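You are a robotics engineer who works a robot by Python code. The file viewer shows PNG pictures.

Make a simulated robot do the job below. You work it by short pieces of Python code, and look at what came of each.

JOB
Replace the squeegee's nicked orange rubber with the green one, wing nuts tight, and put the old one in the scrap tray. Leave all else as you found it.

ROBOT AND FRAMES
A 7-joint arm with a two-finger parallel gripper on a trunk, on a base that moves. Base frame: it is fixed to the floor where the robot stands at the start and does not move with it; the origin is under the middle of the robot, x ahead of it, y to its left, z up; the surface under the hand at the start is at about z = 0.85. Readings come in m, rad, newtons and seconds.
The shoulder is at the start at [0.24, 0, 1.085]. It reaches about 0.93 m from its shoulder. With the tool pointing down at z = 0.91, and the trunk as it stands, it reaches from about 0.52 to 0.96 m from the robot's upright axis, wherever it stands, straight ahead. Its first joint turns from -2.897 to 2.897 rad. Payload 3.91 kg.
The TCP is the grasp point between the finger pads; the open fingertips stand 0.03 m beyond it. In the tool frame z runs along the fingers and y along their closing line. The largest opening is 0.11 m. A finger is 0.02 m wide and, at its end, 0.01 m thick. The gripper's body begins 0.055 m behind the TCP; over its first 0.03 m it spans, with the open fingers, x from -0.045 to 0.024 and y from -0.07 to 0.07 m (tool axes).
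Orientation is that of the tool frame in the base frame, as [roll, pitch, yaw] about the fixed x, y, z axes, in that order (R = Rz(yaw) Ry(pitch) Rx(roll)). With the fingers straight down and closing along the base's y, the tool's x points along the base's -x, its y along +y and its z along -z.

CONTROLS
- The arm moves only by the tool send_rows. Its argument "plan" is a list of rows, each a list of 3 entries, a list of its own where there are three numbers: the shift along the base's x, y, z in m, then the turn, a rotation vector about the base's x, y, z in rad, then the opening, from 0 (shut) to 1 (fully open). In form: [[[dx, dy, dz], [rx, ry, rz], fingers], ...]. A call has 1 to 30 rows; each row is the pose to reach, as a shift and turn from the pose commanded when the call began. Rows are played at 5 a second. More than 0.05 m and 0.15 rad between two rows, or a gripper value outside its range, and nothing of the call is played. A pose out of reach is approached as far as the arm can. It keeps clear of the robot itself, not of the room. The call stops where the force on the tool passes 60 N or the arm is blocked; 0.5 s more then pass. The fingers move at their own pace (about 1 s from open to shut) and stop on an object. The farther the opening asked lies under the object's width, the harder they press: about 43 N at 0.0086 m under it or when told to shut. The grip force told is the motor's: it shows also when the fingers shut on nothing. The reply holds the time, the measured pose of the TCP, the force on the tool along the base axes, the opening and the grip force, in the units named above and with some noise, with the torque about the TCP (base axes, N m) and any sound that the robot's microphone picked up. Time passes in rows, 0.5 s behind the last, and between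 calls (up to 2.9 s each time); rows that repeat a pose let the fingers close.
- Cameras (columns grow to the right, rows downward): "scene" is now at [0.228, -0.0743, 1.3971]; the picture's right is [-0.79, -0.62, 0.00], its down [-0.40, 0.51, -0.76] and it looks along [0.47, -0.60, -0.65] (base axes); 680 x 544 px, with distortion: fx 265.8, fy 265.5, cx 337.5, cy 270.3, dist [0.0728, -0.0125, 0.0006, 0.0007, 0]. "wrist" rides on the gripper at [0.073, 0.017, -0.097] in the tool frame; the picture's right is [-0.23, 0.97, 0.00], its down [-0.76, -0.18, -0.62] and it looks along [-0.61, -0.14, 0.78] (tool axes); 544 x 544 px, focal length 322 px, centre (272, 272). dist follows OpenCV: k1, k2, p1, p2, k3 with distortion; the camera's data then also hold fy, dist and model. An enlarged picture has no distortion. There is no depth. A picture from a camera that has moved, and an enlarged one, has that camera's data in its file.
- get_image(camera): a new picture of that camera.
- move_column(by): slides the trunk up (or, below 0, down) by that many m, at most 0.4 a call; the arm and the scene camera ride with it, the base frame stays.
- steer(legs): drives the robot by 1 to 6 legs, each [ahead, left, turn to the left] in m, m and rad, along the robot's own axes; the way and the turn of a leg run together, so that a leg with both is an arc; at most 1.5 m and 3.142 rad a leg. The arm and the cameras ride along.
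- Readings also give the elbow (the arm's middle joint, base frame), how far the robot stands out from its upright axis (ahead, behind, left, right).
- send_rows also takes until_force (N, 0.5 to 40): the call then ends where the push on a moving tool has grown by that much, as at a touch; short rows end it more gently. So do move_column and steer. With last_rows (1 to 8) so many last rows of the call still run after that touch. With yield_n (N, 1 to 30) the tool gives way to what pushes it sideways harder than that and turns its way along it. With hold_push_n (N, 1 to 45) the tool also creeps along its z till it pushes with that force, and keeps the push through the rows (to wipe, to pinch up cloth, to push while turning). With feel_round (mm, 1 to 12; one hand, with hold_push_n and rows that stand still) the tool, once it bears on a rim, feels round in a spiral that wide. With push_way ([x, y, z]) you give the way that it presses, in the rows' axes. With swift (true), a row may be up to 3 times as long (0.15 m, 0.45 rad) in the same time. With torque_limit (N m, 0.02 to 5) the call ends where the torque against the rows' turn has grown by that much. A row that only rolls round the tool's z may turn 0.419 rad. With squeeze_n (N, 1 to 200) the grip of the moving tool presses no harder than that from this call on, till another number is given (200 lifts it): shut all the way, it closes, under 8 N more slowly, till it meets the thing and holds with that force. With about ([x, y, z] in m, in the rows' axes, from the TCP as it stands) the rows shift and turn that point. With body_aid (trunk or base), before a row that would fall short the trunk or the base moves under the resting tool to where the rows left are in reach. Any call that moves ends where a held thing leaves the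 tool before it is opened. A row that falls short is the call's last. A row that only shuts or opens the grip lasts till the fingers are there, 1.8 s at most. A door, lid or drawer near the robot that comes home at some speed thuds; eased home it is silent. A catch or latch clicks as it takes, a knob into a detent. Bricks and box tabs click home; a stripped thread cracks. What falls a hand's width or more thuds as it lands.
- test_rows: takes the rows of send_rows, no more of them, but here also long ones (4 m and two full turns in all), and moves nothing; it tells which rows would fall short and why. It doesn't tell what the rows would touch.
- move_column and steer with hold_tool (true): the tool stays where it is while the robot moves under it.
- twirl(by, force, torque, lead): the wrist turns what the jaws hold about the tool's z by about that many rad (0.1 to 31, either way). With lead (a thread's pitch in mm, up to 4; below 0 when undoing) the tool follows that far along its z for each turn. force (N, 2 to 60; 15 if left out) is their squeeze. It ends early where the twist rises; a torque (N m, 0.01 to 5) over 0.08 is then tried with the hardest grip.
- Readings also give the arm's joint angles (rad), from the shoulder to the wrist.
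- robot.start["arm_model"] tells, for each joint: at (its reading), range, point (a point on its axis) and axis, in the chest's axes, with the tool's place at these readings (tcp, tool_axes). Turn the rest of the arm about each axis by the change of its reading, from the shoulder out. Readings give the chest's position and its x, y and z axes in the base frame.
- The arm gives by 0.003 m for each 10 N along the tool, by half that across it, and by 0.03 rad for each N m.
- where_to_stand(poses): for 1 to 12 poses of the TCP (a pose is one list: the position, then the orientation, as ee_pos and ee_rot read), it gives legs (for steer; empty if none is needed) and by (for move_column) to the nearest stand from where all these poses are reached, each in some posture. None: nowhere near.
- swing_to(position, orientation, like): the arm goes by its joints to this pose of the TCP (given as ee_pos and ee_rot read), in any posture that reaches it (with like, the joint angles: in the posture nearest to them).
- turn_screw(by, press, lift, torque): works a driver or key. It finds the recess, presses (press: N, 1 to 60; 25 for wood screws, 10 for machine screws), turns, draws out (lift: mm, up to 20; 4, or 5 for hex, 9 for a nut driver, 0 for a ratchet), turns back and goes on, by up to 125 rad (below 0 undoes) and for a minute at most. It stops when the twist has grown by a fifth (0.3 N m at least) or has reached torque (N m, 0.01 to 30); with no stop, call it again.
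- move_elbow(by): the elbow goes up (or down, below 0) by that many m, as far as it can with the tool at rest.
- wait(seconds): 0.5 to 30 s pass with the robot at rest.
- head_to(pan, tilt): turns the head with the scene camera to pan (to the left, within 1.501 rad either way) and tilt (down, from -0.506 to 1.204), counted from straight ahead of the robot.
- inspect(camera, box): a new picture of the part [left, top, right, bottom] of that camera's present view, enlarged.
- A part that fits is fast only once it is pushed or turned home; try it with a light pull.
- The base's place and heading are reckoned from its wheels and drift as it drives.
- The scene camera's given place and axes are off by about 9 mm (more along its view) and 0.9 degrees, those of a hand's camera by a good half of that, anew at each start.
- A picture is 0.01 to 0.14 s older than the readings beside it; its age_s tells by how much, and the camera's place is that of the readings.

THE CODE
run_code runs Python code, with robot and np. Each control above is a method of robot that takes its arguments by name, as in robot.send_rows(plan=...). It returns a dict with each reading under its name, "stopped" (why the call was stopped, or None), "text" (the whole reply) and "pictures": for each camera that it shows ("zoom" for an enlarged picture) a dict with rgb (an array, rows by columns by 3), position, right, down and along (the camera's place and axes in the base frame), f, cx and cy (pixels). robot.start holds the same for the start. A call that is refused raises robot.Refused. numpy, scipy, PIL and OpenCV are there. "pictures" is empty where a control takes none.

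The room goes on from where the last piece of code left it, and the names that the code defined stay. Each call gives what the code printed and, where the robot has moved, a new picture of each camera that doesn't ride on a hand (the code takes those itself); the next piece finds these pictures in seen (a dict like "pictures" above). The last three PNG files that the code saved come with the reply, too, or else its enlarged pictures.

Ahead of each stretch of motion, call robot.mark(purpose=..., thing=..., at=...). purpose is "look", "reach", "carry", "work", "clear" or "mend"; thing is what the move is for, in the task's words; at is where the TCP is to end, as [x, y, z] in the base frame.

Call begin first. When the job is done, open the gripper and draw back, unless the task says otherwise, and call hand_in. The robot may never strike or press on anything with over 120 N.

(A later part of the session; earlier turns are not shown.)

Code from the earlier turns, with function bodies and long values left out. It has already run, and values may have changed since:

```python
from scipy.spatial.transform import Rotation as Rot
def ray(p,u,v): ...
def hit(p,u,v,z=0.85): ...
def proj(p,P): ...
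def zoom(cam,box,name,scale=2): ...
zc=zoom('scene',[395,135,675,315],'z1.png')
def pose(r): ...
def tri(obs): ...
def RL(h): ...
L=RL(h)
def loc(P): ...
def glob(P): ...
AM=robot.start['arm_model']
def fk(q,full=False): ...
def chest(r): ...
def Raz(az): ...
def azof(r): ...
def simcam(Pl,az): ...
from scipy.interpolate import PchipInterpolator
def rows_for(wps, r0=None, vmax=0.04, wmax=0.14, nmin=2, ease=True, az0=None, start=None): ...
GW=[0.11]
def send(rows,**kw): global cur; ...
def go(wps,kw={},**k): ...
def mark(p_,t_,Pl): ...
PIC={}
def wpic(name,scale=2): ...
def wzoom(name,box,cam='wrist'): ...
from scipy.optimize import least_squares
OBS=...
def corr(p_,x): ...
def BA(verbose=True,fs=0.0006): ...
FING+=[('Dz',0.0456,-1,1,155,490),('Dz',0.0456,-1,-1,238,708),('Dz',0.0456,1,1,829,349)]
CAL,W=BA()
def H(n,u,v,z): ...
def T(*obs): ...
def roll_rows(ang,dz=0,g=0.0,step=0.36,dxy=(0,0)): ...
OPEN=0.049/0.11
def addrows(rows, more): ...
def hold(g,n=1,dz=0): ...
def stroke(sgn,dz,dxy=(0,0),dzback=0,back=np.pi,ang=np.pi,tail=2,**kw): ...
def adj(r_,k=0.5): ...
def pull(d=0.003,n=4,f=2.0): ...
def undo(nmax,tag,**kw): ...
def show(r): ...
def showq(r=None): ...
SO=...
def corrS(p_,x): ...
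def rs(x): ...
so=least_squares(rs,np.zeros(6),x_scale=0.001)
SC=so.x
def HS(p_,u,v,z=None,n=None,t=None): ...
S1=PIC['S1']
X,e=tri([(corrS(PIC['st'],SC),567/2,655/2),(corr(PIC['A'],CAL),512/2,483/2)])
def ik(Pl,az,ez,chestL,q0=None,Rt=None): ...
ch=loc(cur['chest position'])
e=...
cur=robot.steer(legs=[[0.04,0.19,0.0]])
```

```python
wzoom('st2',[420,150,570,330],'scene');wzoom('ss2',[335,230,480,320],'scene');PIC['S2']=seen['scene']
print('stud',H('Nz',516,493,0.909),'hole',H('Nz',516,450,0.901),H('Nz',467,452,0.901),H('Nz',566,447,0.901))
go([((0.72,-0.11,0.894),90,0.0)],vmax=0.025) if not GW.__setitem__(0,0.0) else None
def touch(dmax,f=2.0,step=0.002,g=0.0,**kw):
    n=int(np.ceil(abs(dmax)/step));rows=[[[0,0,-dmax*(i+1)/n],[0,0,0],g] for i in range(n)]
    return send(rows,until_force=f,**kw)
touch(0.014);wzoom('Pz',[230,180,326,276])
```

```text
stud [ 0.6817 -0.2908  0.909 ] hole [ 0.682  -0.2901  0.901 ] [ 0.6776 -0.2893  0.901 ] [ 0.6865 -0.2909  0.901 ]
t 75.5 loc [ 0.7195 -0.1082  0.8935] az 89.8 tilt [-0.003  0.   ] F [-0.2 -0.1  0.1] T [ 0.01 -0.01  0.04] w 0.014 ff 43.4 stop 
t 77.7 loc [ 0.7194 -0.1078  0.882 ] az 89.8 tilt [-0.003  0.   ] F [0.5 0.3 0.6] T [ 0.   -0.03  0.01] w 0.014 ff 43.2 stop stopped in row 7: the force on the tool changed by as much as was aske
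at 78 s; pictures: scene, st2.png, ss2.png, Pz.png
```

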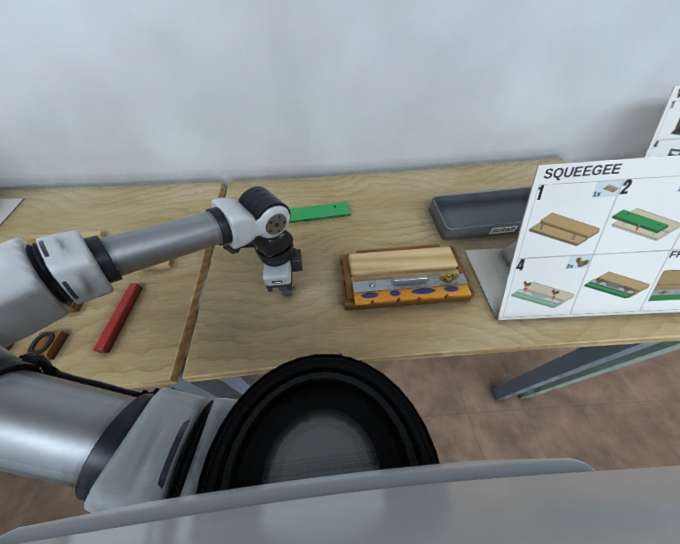

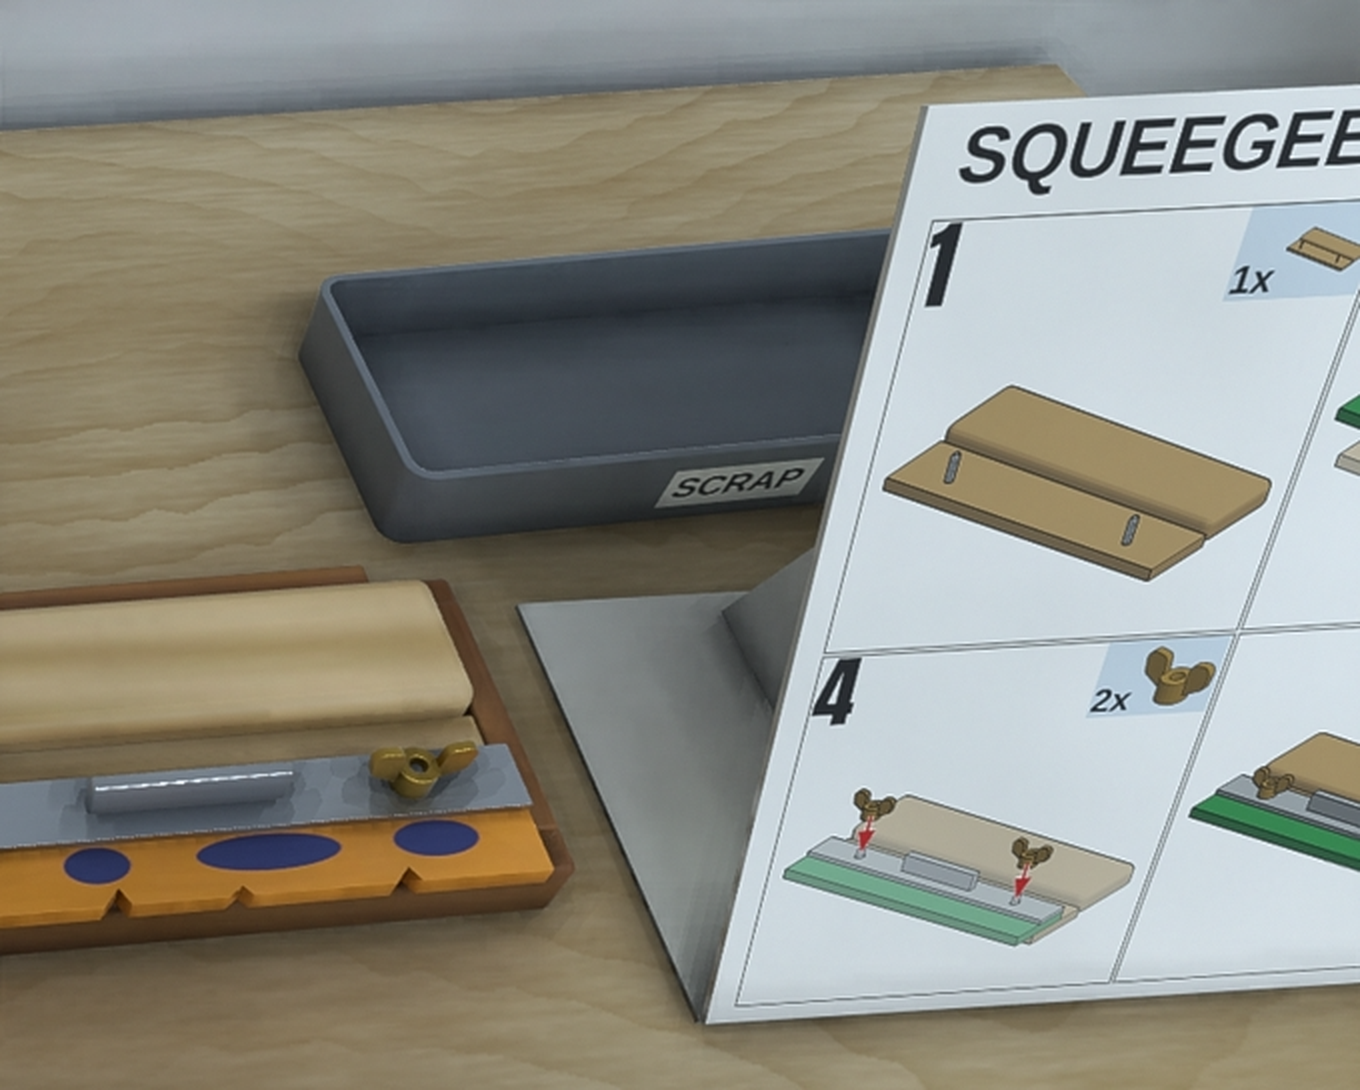

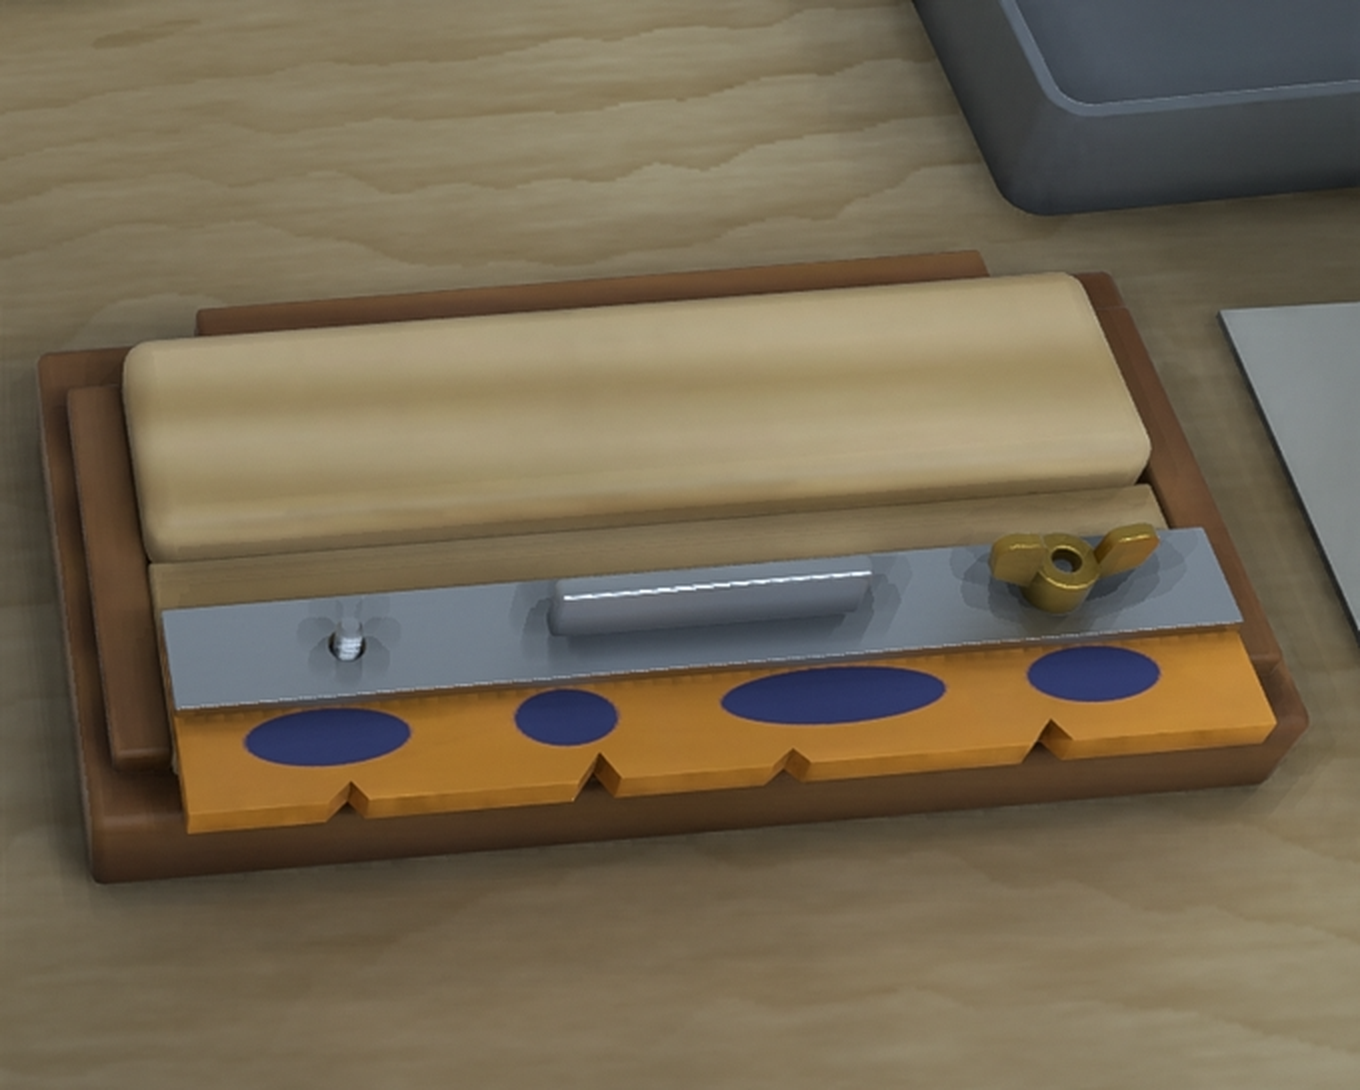

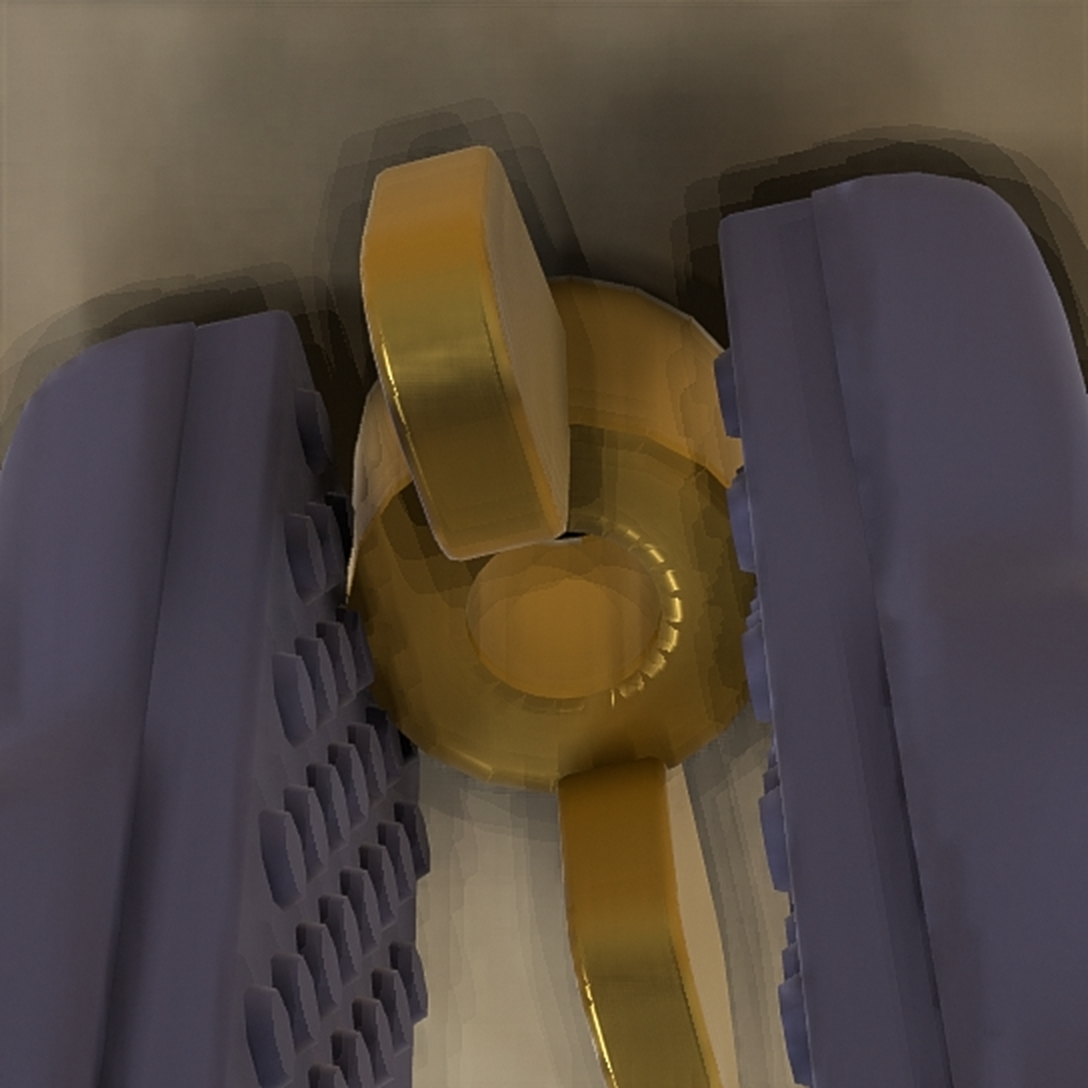

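```python
PARKL=loc(cur['ee_pos']).copy()
for nm,u,v,z_ in (('nutR',1066,561,0.9135),('holeL',347,646,0.9015),('stripFR',1241,623,0.902),('stripFL',175,708,0.901),('foot',1220,312,0.851)):
    print(nm,HS(PIC['ss2'],u/2,v/2,z=z_))
nr=HS(PIC['ss2'],1066/2,561/2,z=0.9135)
mark('clear','left wing nut',(PARKL[0],PARKL[1],0.93))
P0=pose(cur)
GW[0]=0.049
path=rows_for([((PARKL[0],PARKL[1],0.915),450,0.049),((0.715,-0.135,0.965),400,0.049),((0.695,-0.32,0.99),210,0.049),((nr[0],nr[1],0.985),93,0.049)],az0=azof(cur)+360,wmax=0.33,vmax=0.035)
print(len(path))
print(robot.test_rows(plan=path)['text'])
```

```text
nutR [ 0.6808 -0.4538  0.9135]
holeL [ 0.6815 -0.2938  0.9015]
stripFR [ 0.6679 -0.4935  0.902 ]
stripFL [ 0.6697 -0.2537  0.901 ]
foot [ 0.7929 -0.5551  0.851 ]
24
would fall short: row 13, 14, 15, 16, 17, 18, 19, 20, 21, 22, 23, 24 (row 13: joint 2, 7 at its end (1 is at the shoulder); short by 0.011 m and 2.758 rad; another posture of the arm reaches the last pose; with body_aid the robot looks for a place from which the rows are in reach)
at 78 s; pictures: scene
```

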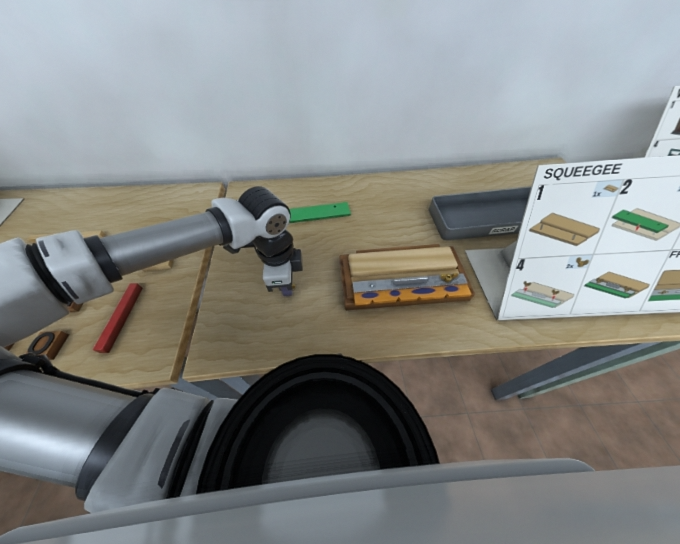

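```python
def rows_for(wps,r0=None,vmax=0.04,wmax=0.14,nmin=2,ease=True,az0=None,P0=None):
    r0=r0 or cur
    P0=pose(r0)[0] if P0 is None else glob(P0)
    a0=azof(r0) if az0 is None else az0
    if az0 is None: a0+=360*round((wps[0][1]-a0)/360)
    K=np.array([list(loc(P0))+[a0,GW[0]]]+[list(p_)+[a,g] for p_,a,g in wps],float)
    d=np.maximum(np.linalg.norm(np.diff(K[:,:3],axis=0),axis=1)/vmax,np.abs(np.radians(np.diff(K[:,3])))/wmax)
    d=np.maximum(d,0.3);u=np.r_[0,np.cumsum(d)]
    f=PchipInterpolator(u,K) if len(K)>2 else (lambda x:K[0]+np.outer(x/u[-1],K[1]-K[0]))
    n=max(nmin,int(np.ceil(u[-1])))
    while True:
        x=np.arange(1,n+1)/n
        if ease: x=0.55*x+0.45*(3*x**2-2*x**3)
        Q=f(x*u[-1]);QQ=np.vstack([K[0],Q])
        if np.linalg.norm(np.diff(QQ[:,:3],axis=0),axis=1).max()<=min(0.049,vmax*1.22) and np.abs(np.radians(np.diff(QQ[:,3]))).max()<=wmax*(1.05 if wmax<0.15 else 1.22): break
        n+=1
    return [[[float(v) for v in glob(q[:3])-P0],[0.,0.,float(np.radians(q[3]-a0))],float(np.clip(q[4]/0.11,0,1))] for q in Q]
path=rows_for([((PARKL[0],PARKL[1],0.915),450,0.049),((0.715,-0.135,0.965),400,0.049),((0.695,-0.32,0.99),210,0.049),((nr[0],nr[1],0.985),93,0.049)],az0=azof(cur)+360,wmax=0.33,vmax=0.035)
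tx=robot.test_rows(plan=path)['text'];print(len(path),tx)
if 'every row' in tx:
    send(hold(OPEN))
    mark('reach','right wing nut',(nr[0],nr[1],0.935))
    try: send(path)
    except robot.Refused as e:
        print('refused',e);send(path,swift=True)
    showq();wpic('Q');wzoom('Qz',[180,90,380,290])
```

```text
20 every row is in reach
t 78.6 loc [ 0.7193 -0.109   0.8821] az 89.8 tilt [-0.003  0.   ] F [ 0.4  0.4 -0.2] T [-0.02 -0.02  0.01] w 0.0487 ff 0.0 stop 
refused row 3 steps farther than a row can; nothing moved
t 83.0 loc [ 0.6811 -0.4554  0.9848] az 93.0 tilt [0.    0.004] F [ 0.6 -0.4 -0.5] T [0.02 0.01 0.03] w 0.0487 ff 0.1 stop 
   q [-0.328, 1.634, 1.323, 2.121, 1.382, 1.751, 2.841] elbow [ 0.737 -0.103  1.12 ] trunk [-0.604, 0.078] [0.175, -5.934]
at 83 s; pictures: scene, Q.png, Qz.png
```

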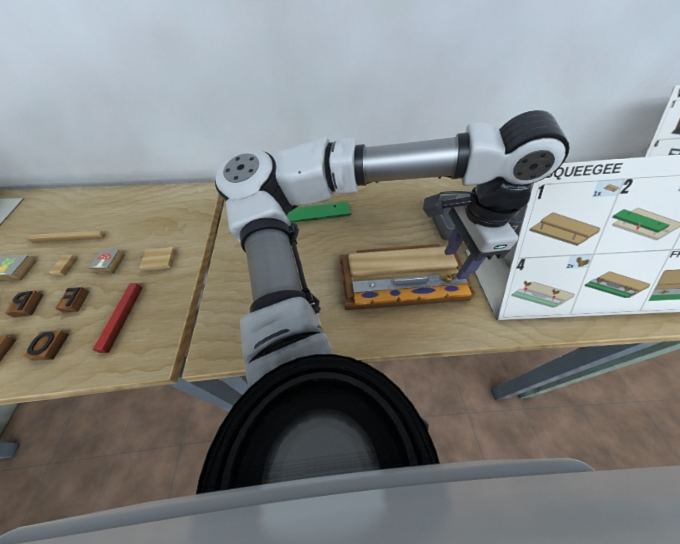

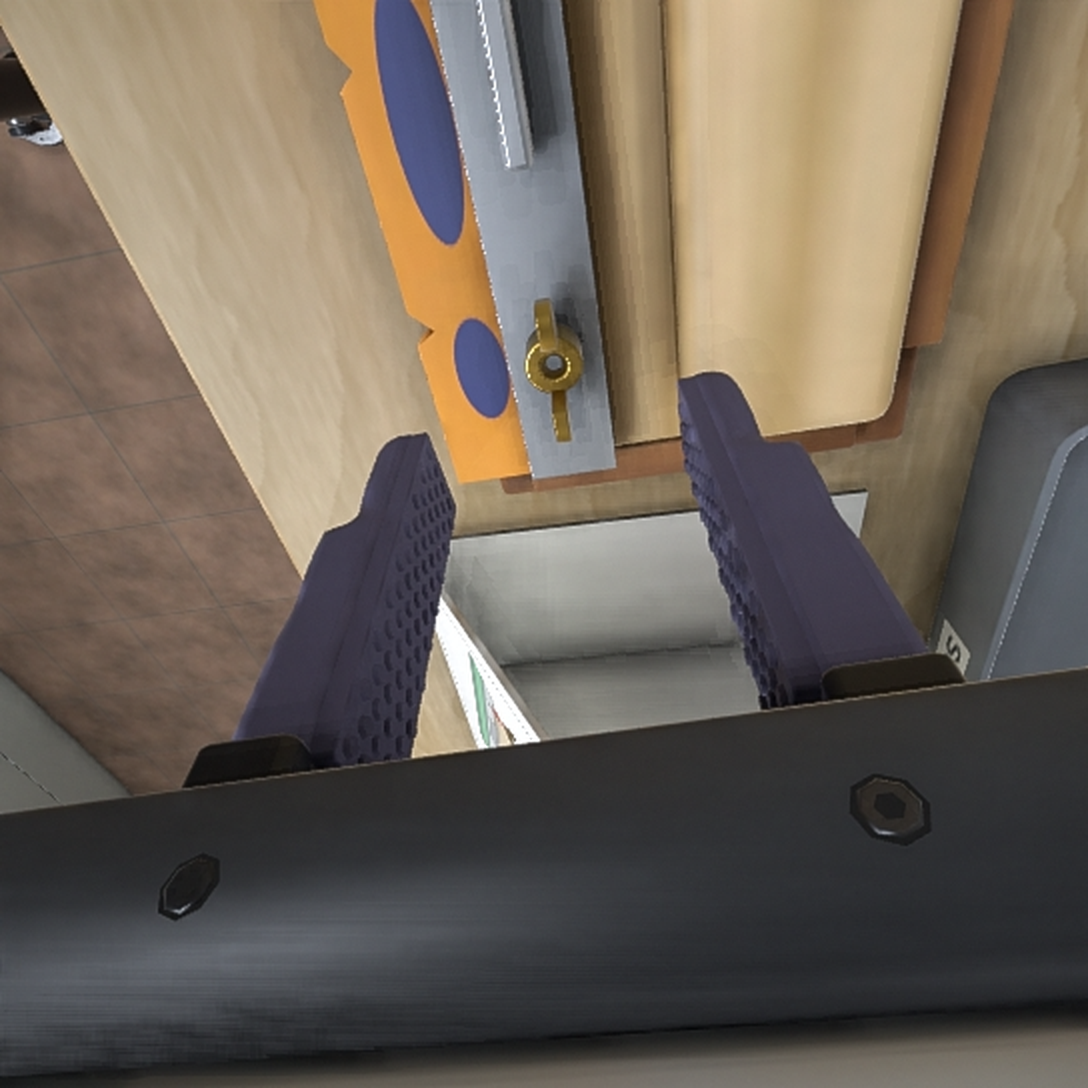

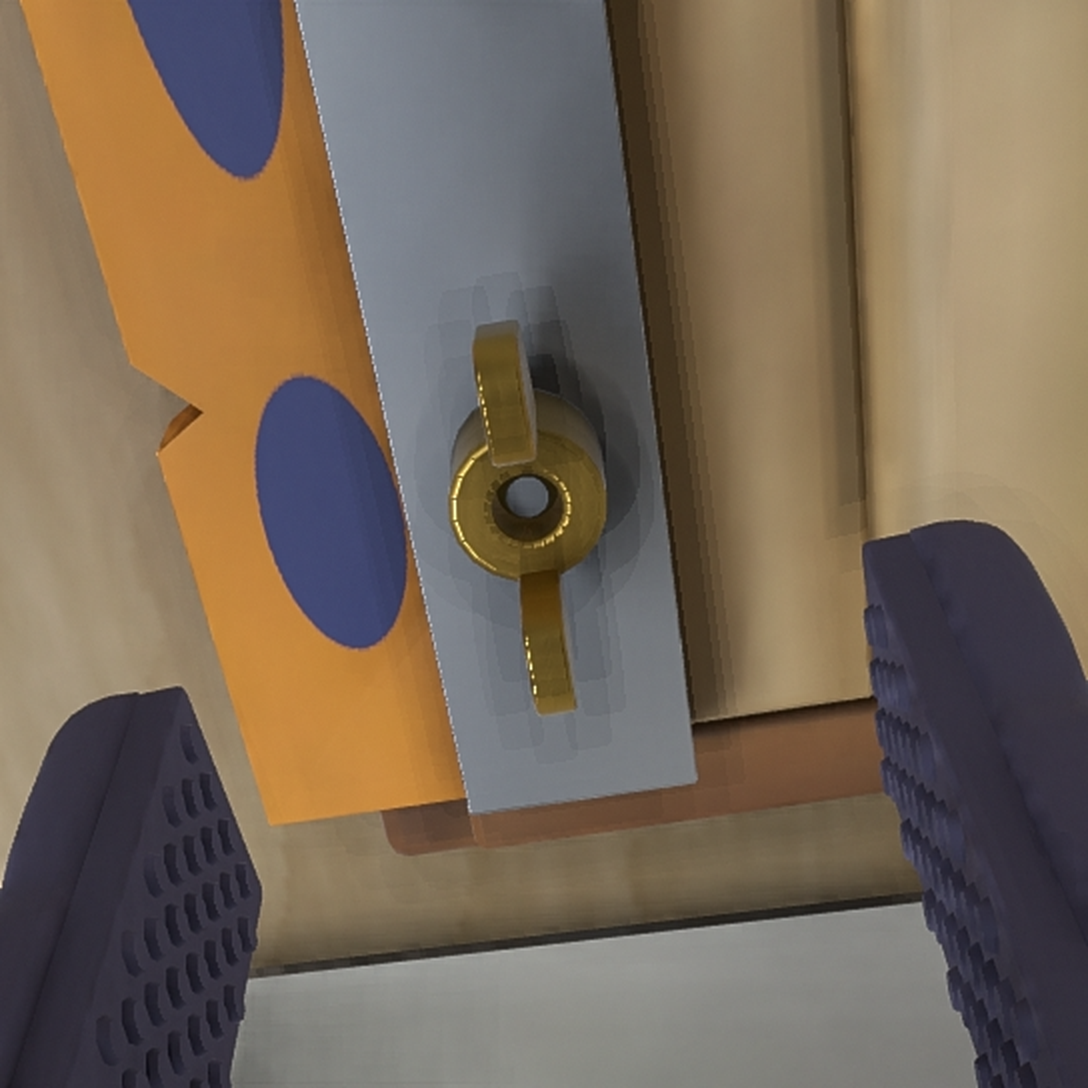

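```python
def HT(n,u,v,zt):  # point in the tool frame on plane z=zt
    c=corr(PIC[n],CAL);o,d=ray(c,u/2,v/2);P,R=c['pose'];o=R.T@(o-P);d=R.T@d
    return o+d*(zt-o[2])/d[2]
print('centred nut in tool',HT('K2',567,622,0.0225),HT('Hz',567,632,0.0225),HT('Gz',512,582,0.0225))
nr=H('Qz',528,508,0.9135);print(nr,H('Qz',470,813,0.902),H('Qz',696,781,0.902))
go([((nr[0],nr[1],0.965),92,0.049),((nr[0],nr[1],0.935),92,0.049)],vmax=0.015);showq()
wzoom('Rz',[230,180,326,276]);wpic('R');wzoom('sR',[430,200,540,290],'scene')
```

```text
centred nut in tool [-0.0005  0.0028  0.0225] [-0.0025 -0.0009  0.0225] [-0.0001  0.0003  0.0225]
[ 0.6811 -0.4533  0.9135] [ 0.668  -0.4926  0.902 ] [ 0.6938 -0.4928  0.902 ]
t 84.2 loc [ 0.6811 -0.4518  0.9361] az 92.4 tilt [0.001 0.003] F [-0.   0.6 -0.1] T [0.01 0.   0.02] w 0.0487 ff 0.0 stop 
   q [-0.346, 1.576, 1.422, 2.155, 1.485, 1.695, 2.855] elbow [ 0.732 -0.098  1.095] trunk [-0.604, 0.078] [0.0, -5.934]
at 84 s; pictures: scene, Rz.png, R.png, sR.png
```

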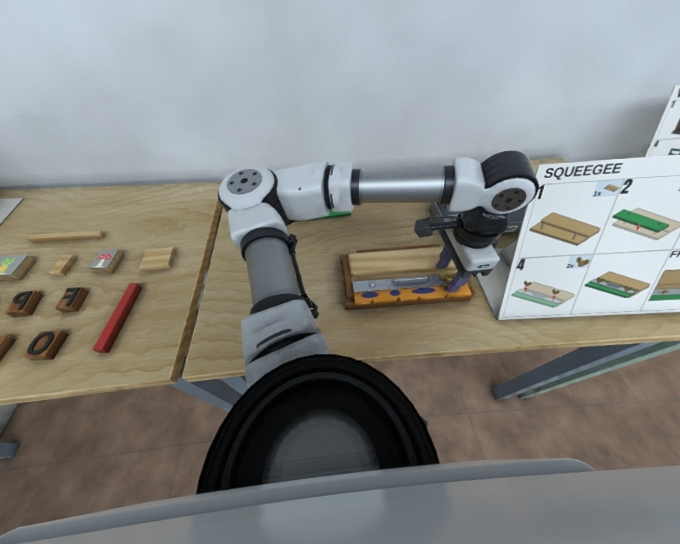

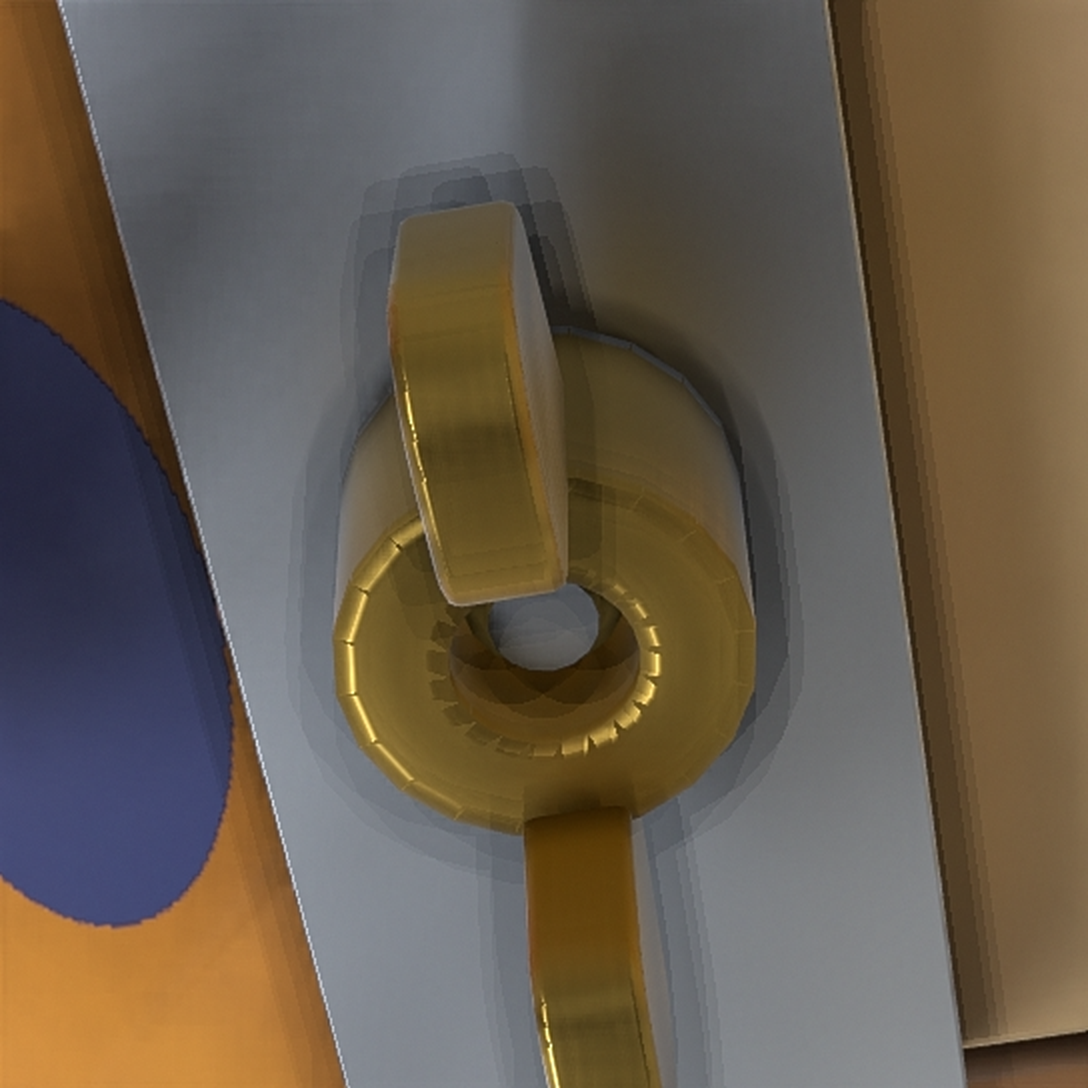

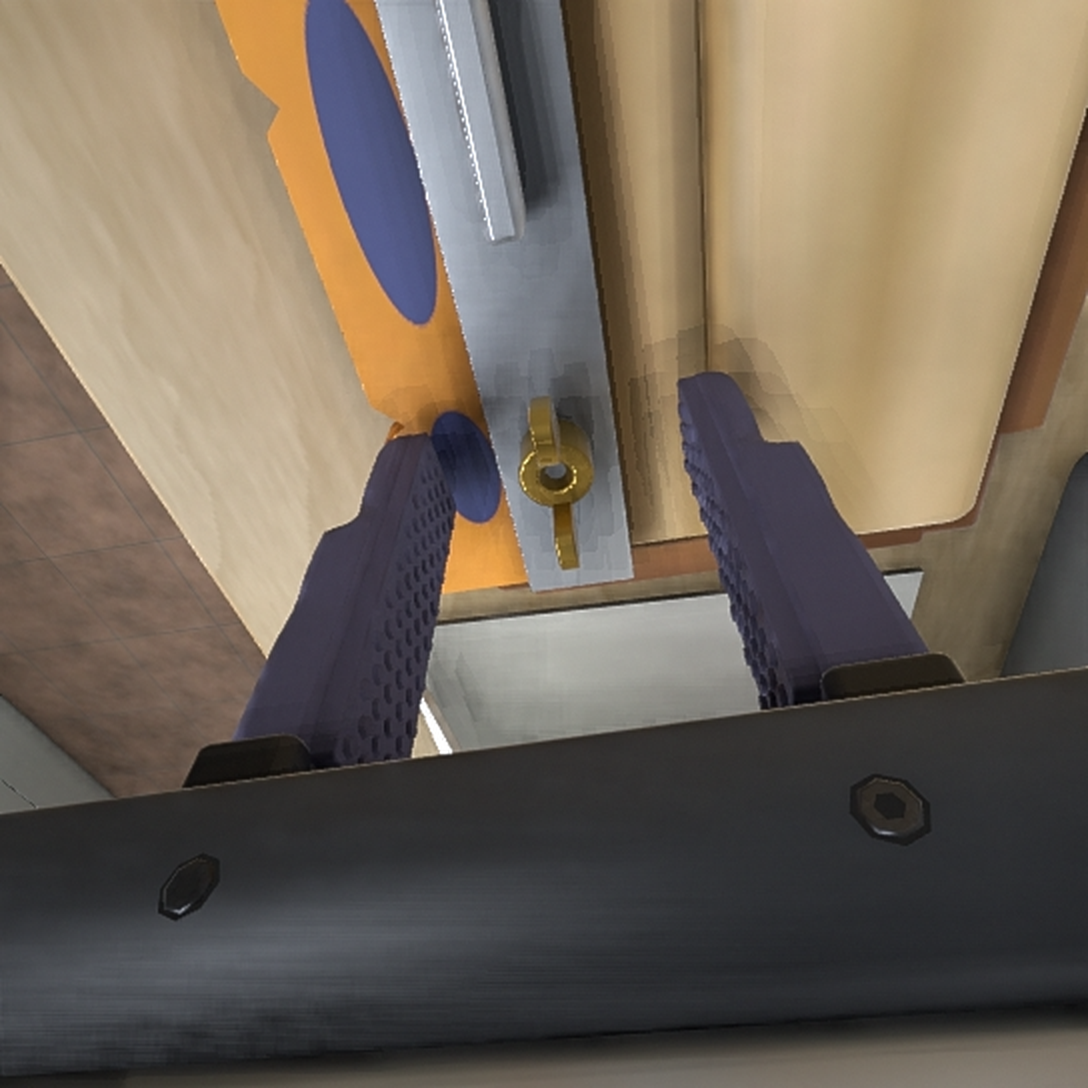

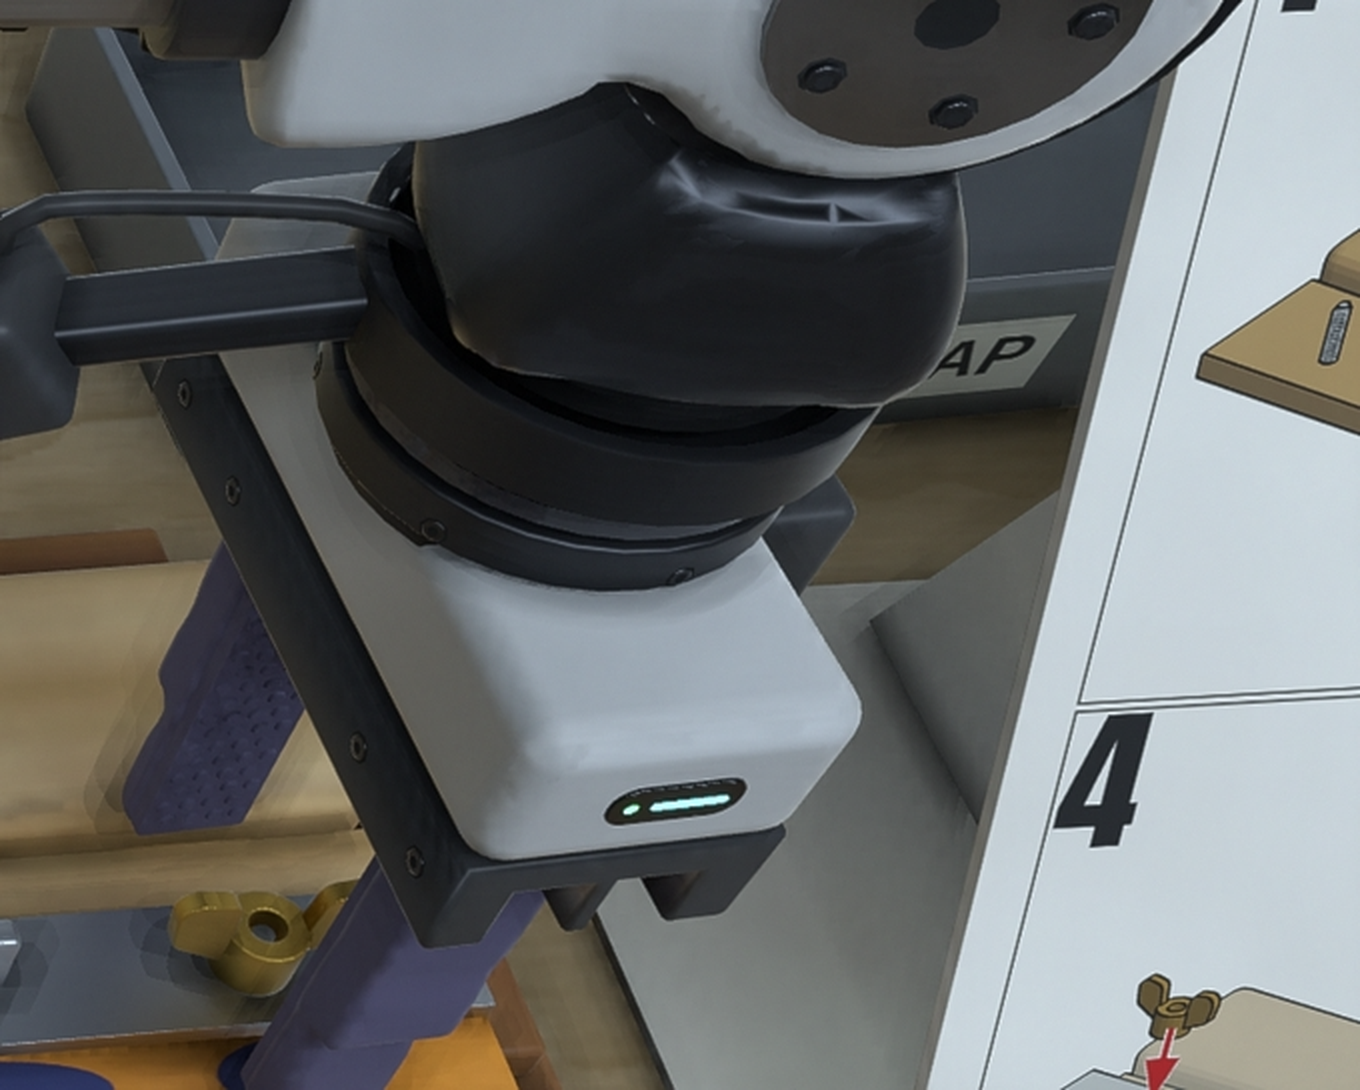

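```python
def camintool(p_):
    P,R=p_['pose'];return R.T@(p_['position']-P),R.T@np.array([p_['right'],p_['down'],p_['along']]).T
wn=[n for n in PIC if 'pose' in PIC[n] and PIC[n].get('cam','wrist')=='wrist']
ps=np.array([camintool(PIC[n])[0] for n in wn]);Rs=Rot.from_matrix([camintool(PIC[n])[1] for n in wn])
print(len(wn),ps.mean(0),ps.std(0),(Rs*Rs.mean().inv()).as_rotvec().std(0))
for n in wn[:14]:print(n,camintool(PIC[n])[0])
CP0=ps.mean(0);CR0=Rs.mean().as_matrix()
def toolcam(p_,x):
    Rm=Rot.from_rotvec(x[3:6]).as_matrix()@CR0
    return dict(position=CP0+x[:3],right=Rm[:,0],down=Rm[:,1],along=Rm[:,2],f=p_['f'],cx=p_['cx'],cy=p_['cy'])
def worldcam(p_,x,P,R):
    c=toolcam(p_,x);return dict(c,position=P+R@c['position'],right=R@c['right'],down=R@c['down'],along=R@c['along'])
OBS['nutR2']=[('Qz',528,508),('Rz',545,656)];OBS['sFR2']=[('Qz',470,813),('R',531,591)];OBS['sBR2']=[('Qz',696,781),('R',634,579)]
OBS['foot2']=[('Q',867,492),('R',922,571)];OBS['n2']=[('Q',352,71),('R',279,106)]
OBS['stripFL']+=[('G',439,252),('N',468,206)];OBS['stripBL']+=[('G',584,214),('N',580,177)];OBS['rubFL']+=[('G',317,277),('N',373,228)];OBS['notch4']+=[('Gz',81,513),('Nz',171,472)]
OBS['tongueBL']+=[('G',699,168),('N',668,143)]
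def BA2():
    names=list(OBS);X0=[tri([(PIC[n],u/2,v/2) for n,u,v in OBS[k]])[0] for k in names]
    pics=sorted({o[0] for k in names for o in OBS[k]});grp=sorted({n[0] for n in pics});o0=8+3*len(names)
    def res(x):
        cs={}
        for n in pics:
            e=x[o0+6*grp.index(n[0]):][:6];P,R=PIC[n]['pose'];cs[n]=worldcam(PIC[n],x,P+e[:3],Rot.from_rotvec(e[3:]).as_matrix()@R)
        r=[]
        for i,k in enumerate(names):
            for n,u,v in OBS[k]:
                c=cs[n];r+=list((proj(c,x[8+3*i:11+3*i])-[u/2,v/2])/np.hypot(0.7,0.0006*c['f']))
        for n,wd,sy,sx,u,v in FING:
            c=toolcam(PIC[n],x);r+=list((proj(c,[sx*x[6],sy*(wd/2+x[7]),0.03])-[u/2,v/2])/(0.0004/0.14*c['f']))
        c=toolcam(PIC['K2'],x);r+=list((proj(c,[0,0,0.0225])-[567/2,625/2])/np.array([1.5,8]))
        r+=list(x[:3]/0.006)+list(x[3:6]/0.008)+[(x[6]-0.009)/0.002,x[7]/0.001]
        for g in range(len(grp)):
            e=x[o0+6*g:][:6];r+=list(e[:3]/0.0008)+list(e[3:]/0.002)
        X=lambda k:x[8+3*names.index(k):][:3]
        r+=[(np.linalg.norm(X('nutL')-X('nutR'))-0.16)/0.0004,(np.linalg.norm(X('stripFL')-X('stripFR'))-0.24)/0.0005]
        r+=[(X(a)[2]-X(b)[2])/0.0004 for a,b in (('nutL','nutR'),('stripFL','stripFR'),('stripBL','stripBR'),('stripFL','stripBL'),('nutR','nutR2'),('sFR2','stripFR'),('notch4','notch1'),('foot','foot2'))]
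        return np.array(r)
    so=least_squares(res,np.r_[CAL,0.009,0,np.ravel(X0),np.zeros(6*len(grp))],x_scale=0.001);x=so.x
    sd=np.sqrt(np.diag(np.linalg.inv(so.jac.T@so.jac)))
    print('cal',x[:8],'sd',sd[:8],'rms',np.sqrt(np.mean(so.fun**2)),'max',np.abs(so.fun).max())
    W={k:loc(x[8+3*i:11+3*i]) for i,k in enumerate(names)}
    for k in W:print(k,W[k])
    for g,n in enumerate(grp):print(n,loc(x[o0+6*g:][:3]),loc(x[o0+6*g+3:][:3]))
    return x[:6],W
CAL2,W2=BA2()
def HT(n,u,v,zt):
    o,d=ray(toolcam(PIC[n],CAL2),u/2,v/2);return o+d*(zt-o[2])/d[2]
print(HT('K2',567,622,0.0225),HT('Hz',567,632,0.0225),HT('Gz',512,582,0.0225),HT('Rz',545,656,0.0225))
```

```text
30 [ 0.0728  0.0177 -0.0981] [0.0008 0.0009 0.0008] [0.0012 0.0012 0.0016]
A [ 0.0717  0.0175 -0.0988]
Az [ 0.0717  0.0175 -0.0988]
B [ 0.0728  0.017  -0.0961]
BR [ 0.0728  0.017  -0.0961]
BL [ 0.0728  0.017  -0.0961]
C [ 0.0729  0.0173 -0.0979]
Cz [ 0.0729  0.0173 -0.0979]
D [ 0.0731  0.0176 -0.0981]
Dz [ 0.0731  0.0176 -0.0981]
Ez [ 0.0736  0.0162 -0.0991]
Fz [ 0.0722  0.0169 -0.0976]
Gz [ 0.0718  0.0174 -0.0983]
G [ 0.0718  0.0174 -0.0983]
Hz [ 0.072   0.0166 -0.099 ]
cal [-0.0069 -0.0058  0.0122 -0.0008  0.0027 -0.0051  0.0094  0.0007] sd [0.0006 0.0004 0.0006 0.0025 0.0039 0.0024 0.0001 0.0002] rms 0.5373793902737914 max 2.373813789247897
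nutR [ 0.681  -0.4517  0.913 ]
notch1 [ 0.6496 -0.4425  0.8981]
stripFR [ 0.6681 -0.4914  0.9017]
stripBR [ 0.6936 -0.4914  0.9017]
tongueBR [ 0.7157 -0.4914  0.8883]
foot [ 0.7936 -0.5514  0.852 ]
nutL [ 0.6812 -0.2913  0.913 ]
notch4 [ 0.6487 -0.2874  0.8981]
notch3 [ 0.6508 -0.3421  0.8972]
stripBL [ 0.6937 -0.2516  0.9017]
stripFL [ 0.6681 -0.2518  0.9018]
rubFL [ 0.6441 -0.2519  0.8978]
spot4 [ 0.6599 -0.284   0.8959]
tongueBL [ 0.7155 -0.2516  0.8884]
nutR2 [ 0.6804 -0.4545  0.913 ]
sFR2 [ 0.6674 -0.4939  0.9017]
sBR2 [ 0.6931 -0.4924  0.9043]
foot2 [ 0.7934 -0.5541  0.852 ]
n2 [ 0.6475 -0.3873  0.8988]
A [ 0.0008 -0.0005  0.0005] [-0.0001 -0.0007 -0.0007]
B [ 0.      0.0001 -0.0006] [ 0.0005  0.     -0.0012]
C [-0.0001 -0.0004 -0.0004] [ 0.0005 -0.0001  0.001 ]
D [ 0.0003  0.0003 -0.    ] [-0.0011  0.0001 -0.0001]
G [-0.0006 -0.0006  0.0001] [-0.0003  0.0001 -0.0002]
N [-0.0004  0.0011  0.0004] [ 0.0006  0.0001 -0.0002]
Q [-0.0003  0.0006 -0.0001] [0.0002 0.0002 0.0001]
R [ 0.0003 -0.0006  0.0002] [-0.     -0.0001 -0.0001]
[-0.0005 -0.      0.0225] [-0.0009 -0.0001  0.0225] [0.0011 0.     0.0225] [-0.0016 -0.0011  0.0225]
at 84 s; pictures: none, as the robot has not moved
```

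```python
NR=np.array([0.6804,-0.4541])
mark('work','right wing nut',(NR[0],NR[1],0.935))
d=[float(v) for v in glob([-0.0011,-0.0012,0])]
send([[d,[0,0,0],0.3],[d,[0,0,0],0.0],[d,[0,0,0],0.0],[d,[0,0,0],0.0]]);print(loc(cur['mean force']))
wzoom('Sz',[230,180,326,276])
rows=roll_rows(np.radians(160),0.00044);rows+=[rows[-1]]*2
send(rows);print(loc(cur['mean force']));showq()
wzoom('Tz',[230,180,326,276]);wzoom('sT',[450,190,590,300],'scene')
```

```text
t 85.5 loc [ 0.6799 -0.4544  0.9354] az 92.3 tilt [-0.001  0.002] F [-1.8 -3.1  0.1] T [-0.01  0.04  0.01] w 0.0137 ff 42.9 stop 
[-1.4203 -2.3482 -0.29  ]
t 87.6 loc [ 0.6796 -0.4541  0.9358] az 252.4 tilt [-0.  0.] F [ 1.5 -1.8  4.1] T [ 0.02  0.03 -0.03] w 0.0137 ff 43.1 stop 
[-0.1839 -0.7461  4.19  ]
   q [-0.356, 1.682, 1.497, 2.157, 1.436, 1.571, 0.073] elbow [ 0.73  -0.093  1.136] trunk [-0.604, 0.078] [2.793, -3.142]
at 88 s; pictures: scene, Sz.png, Tz.png, sT.png
```

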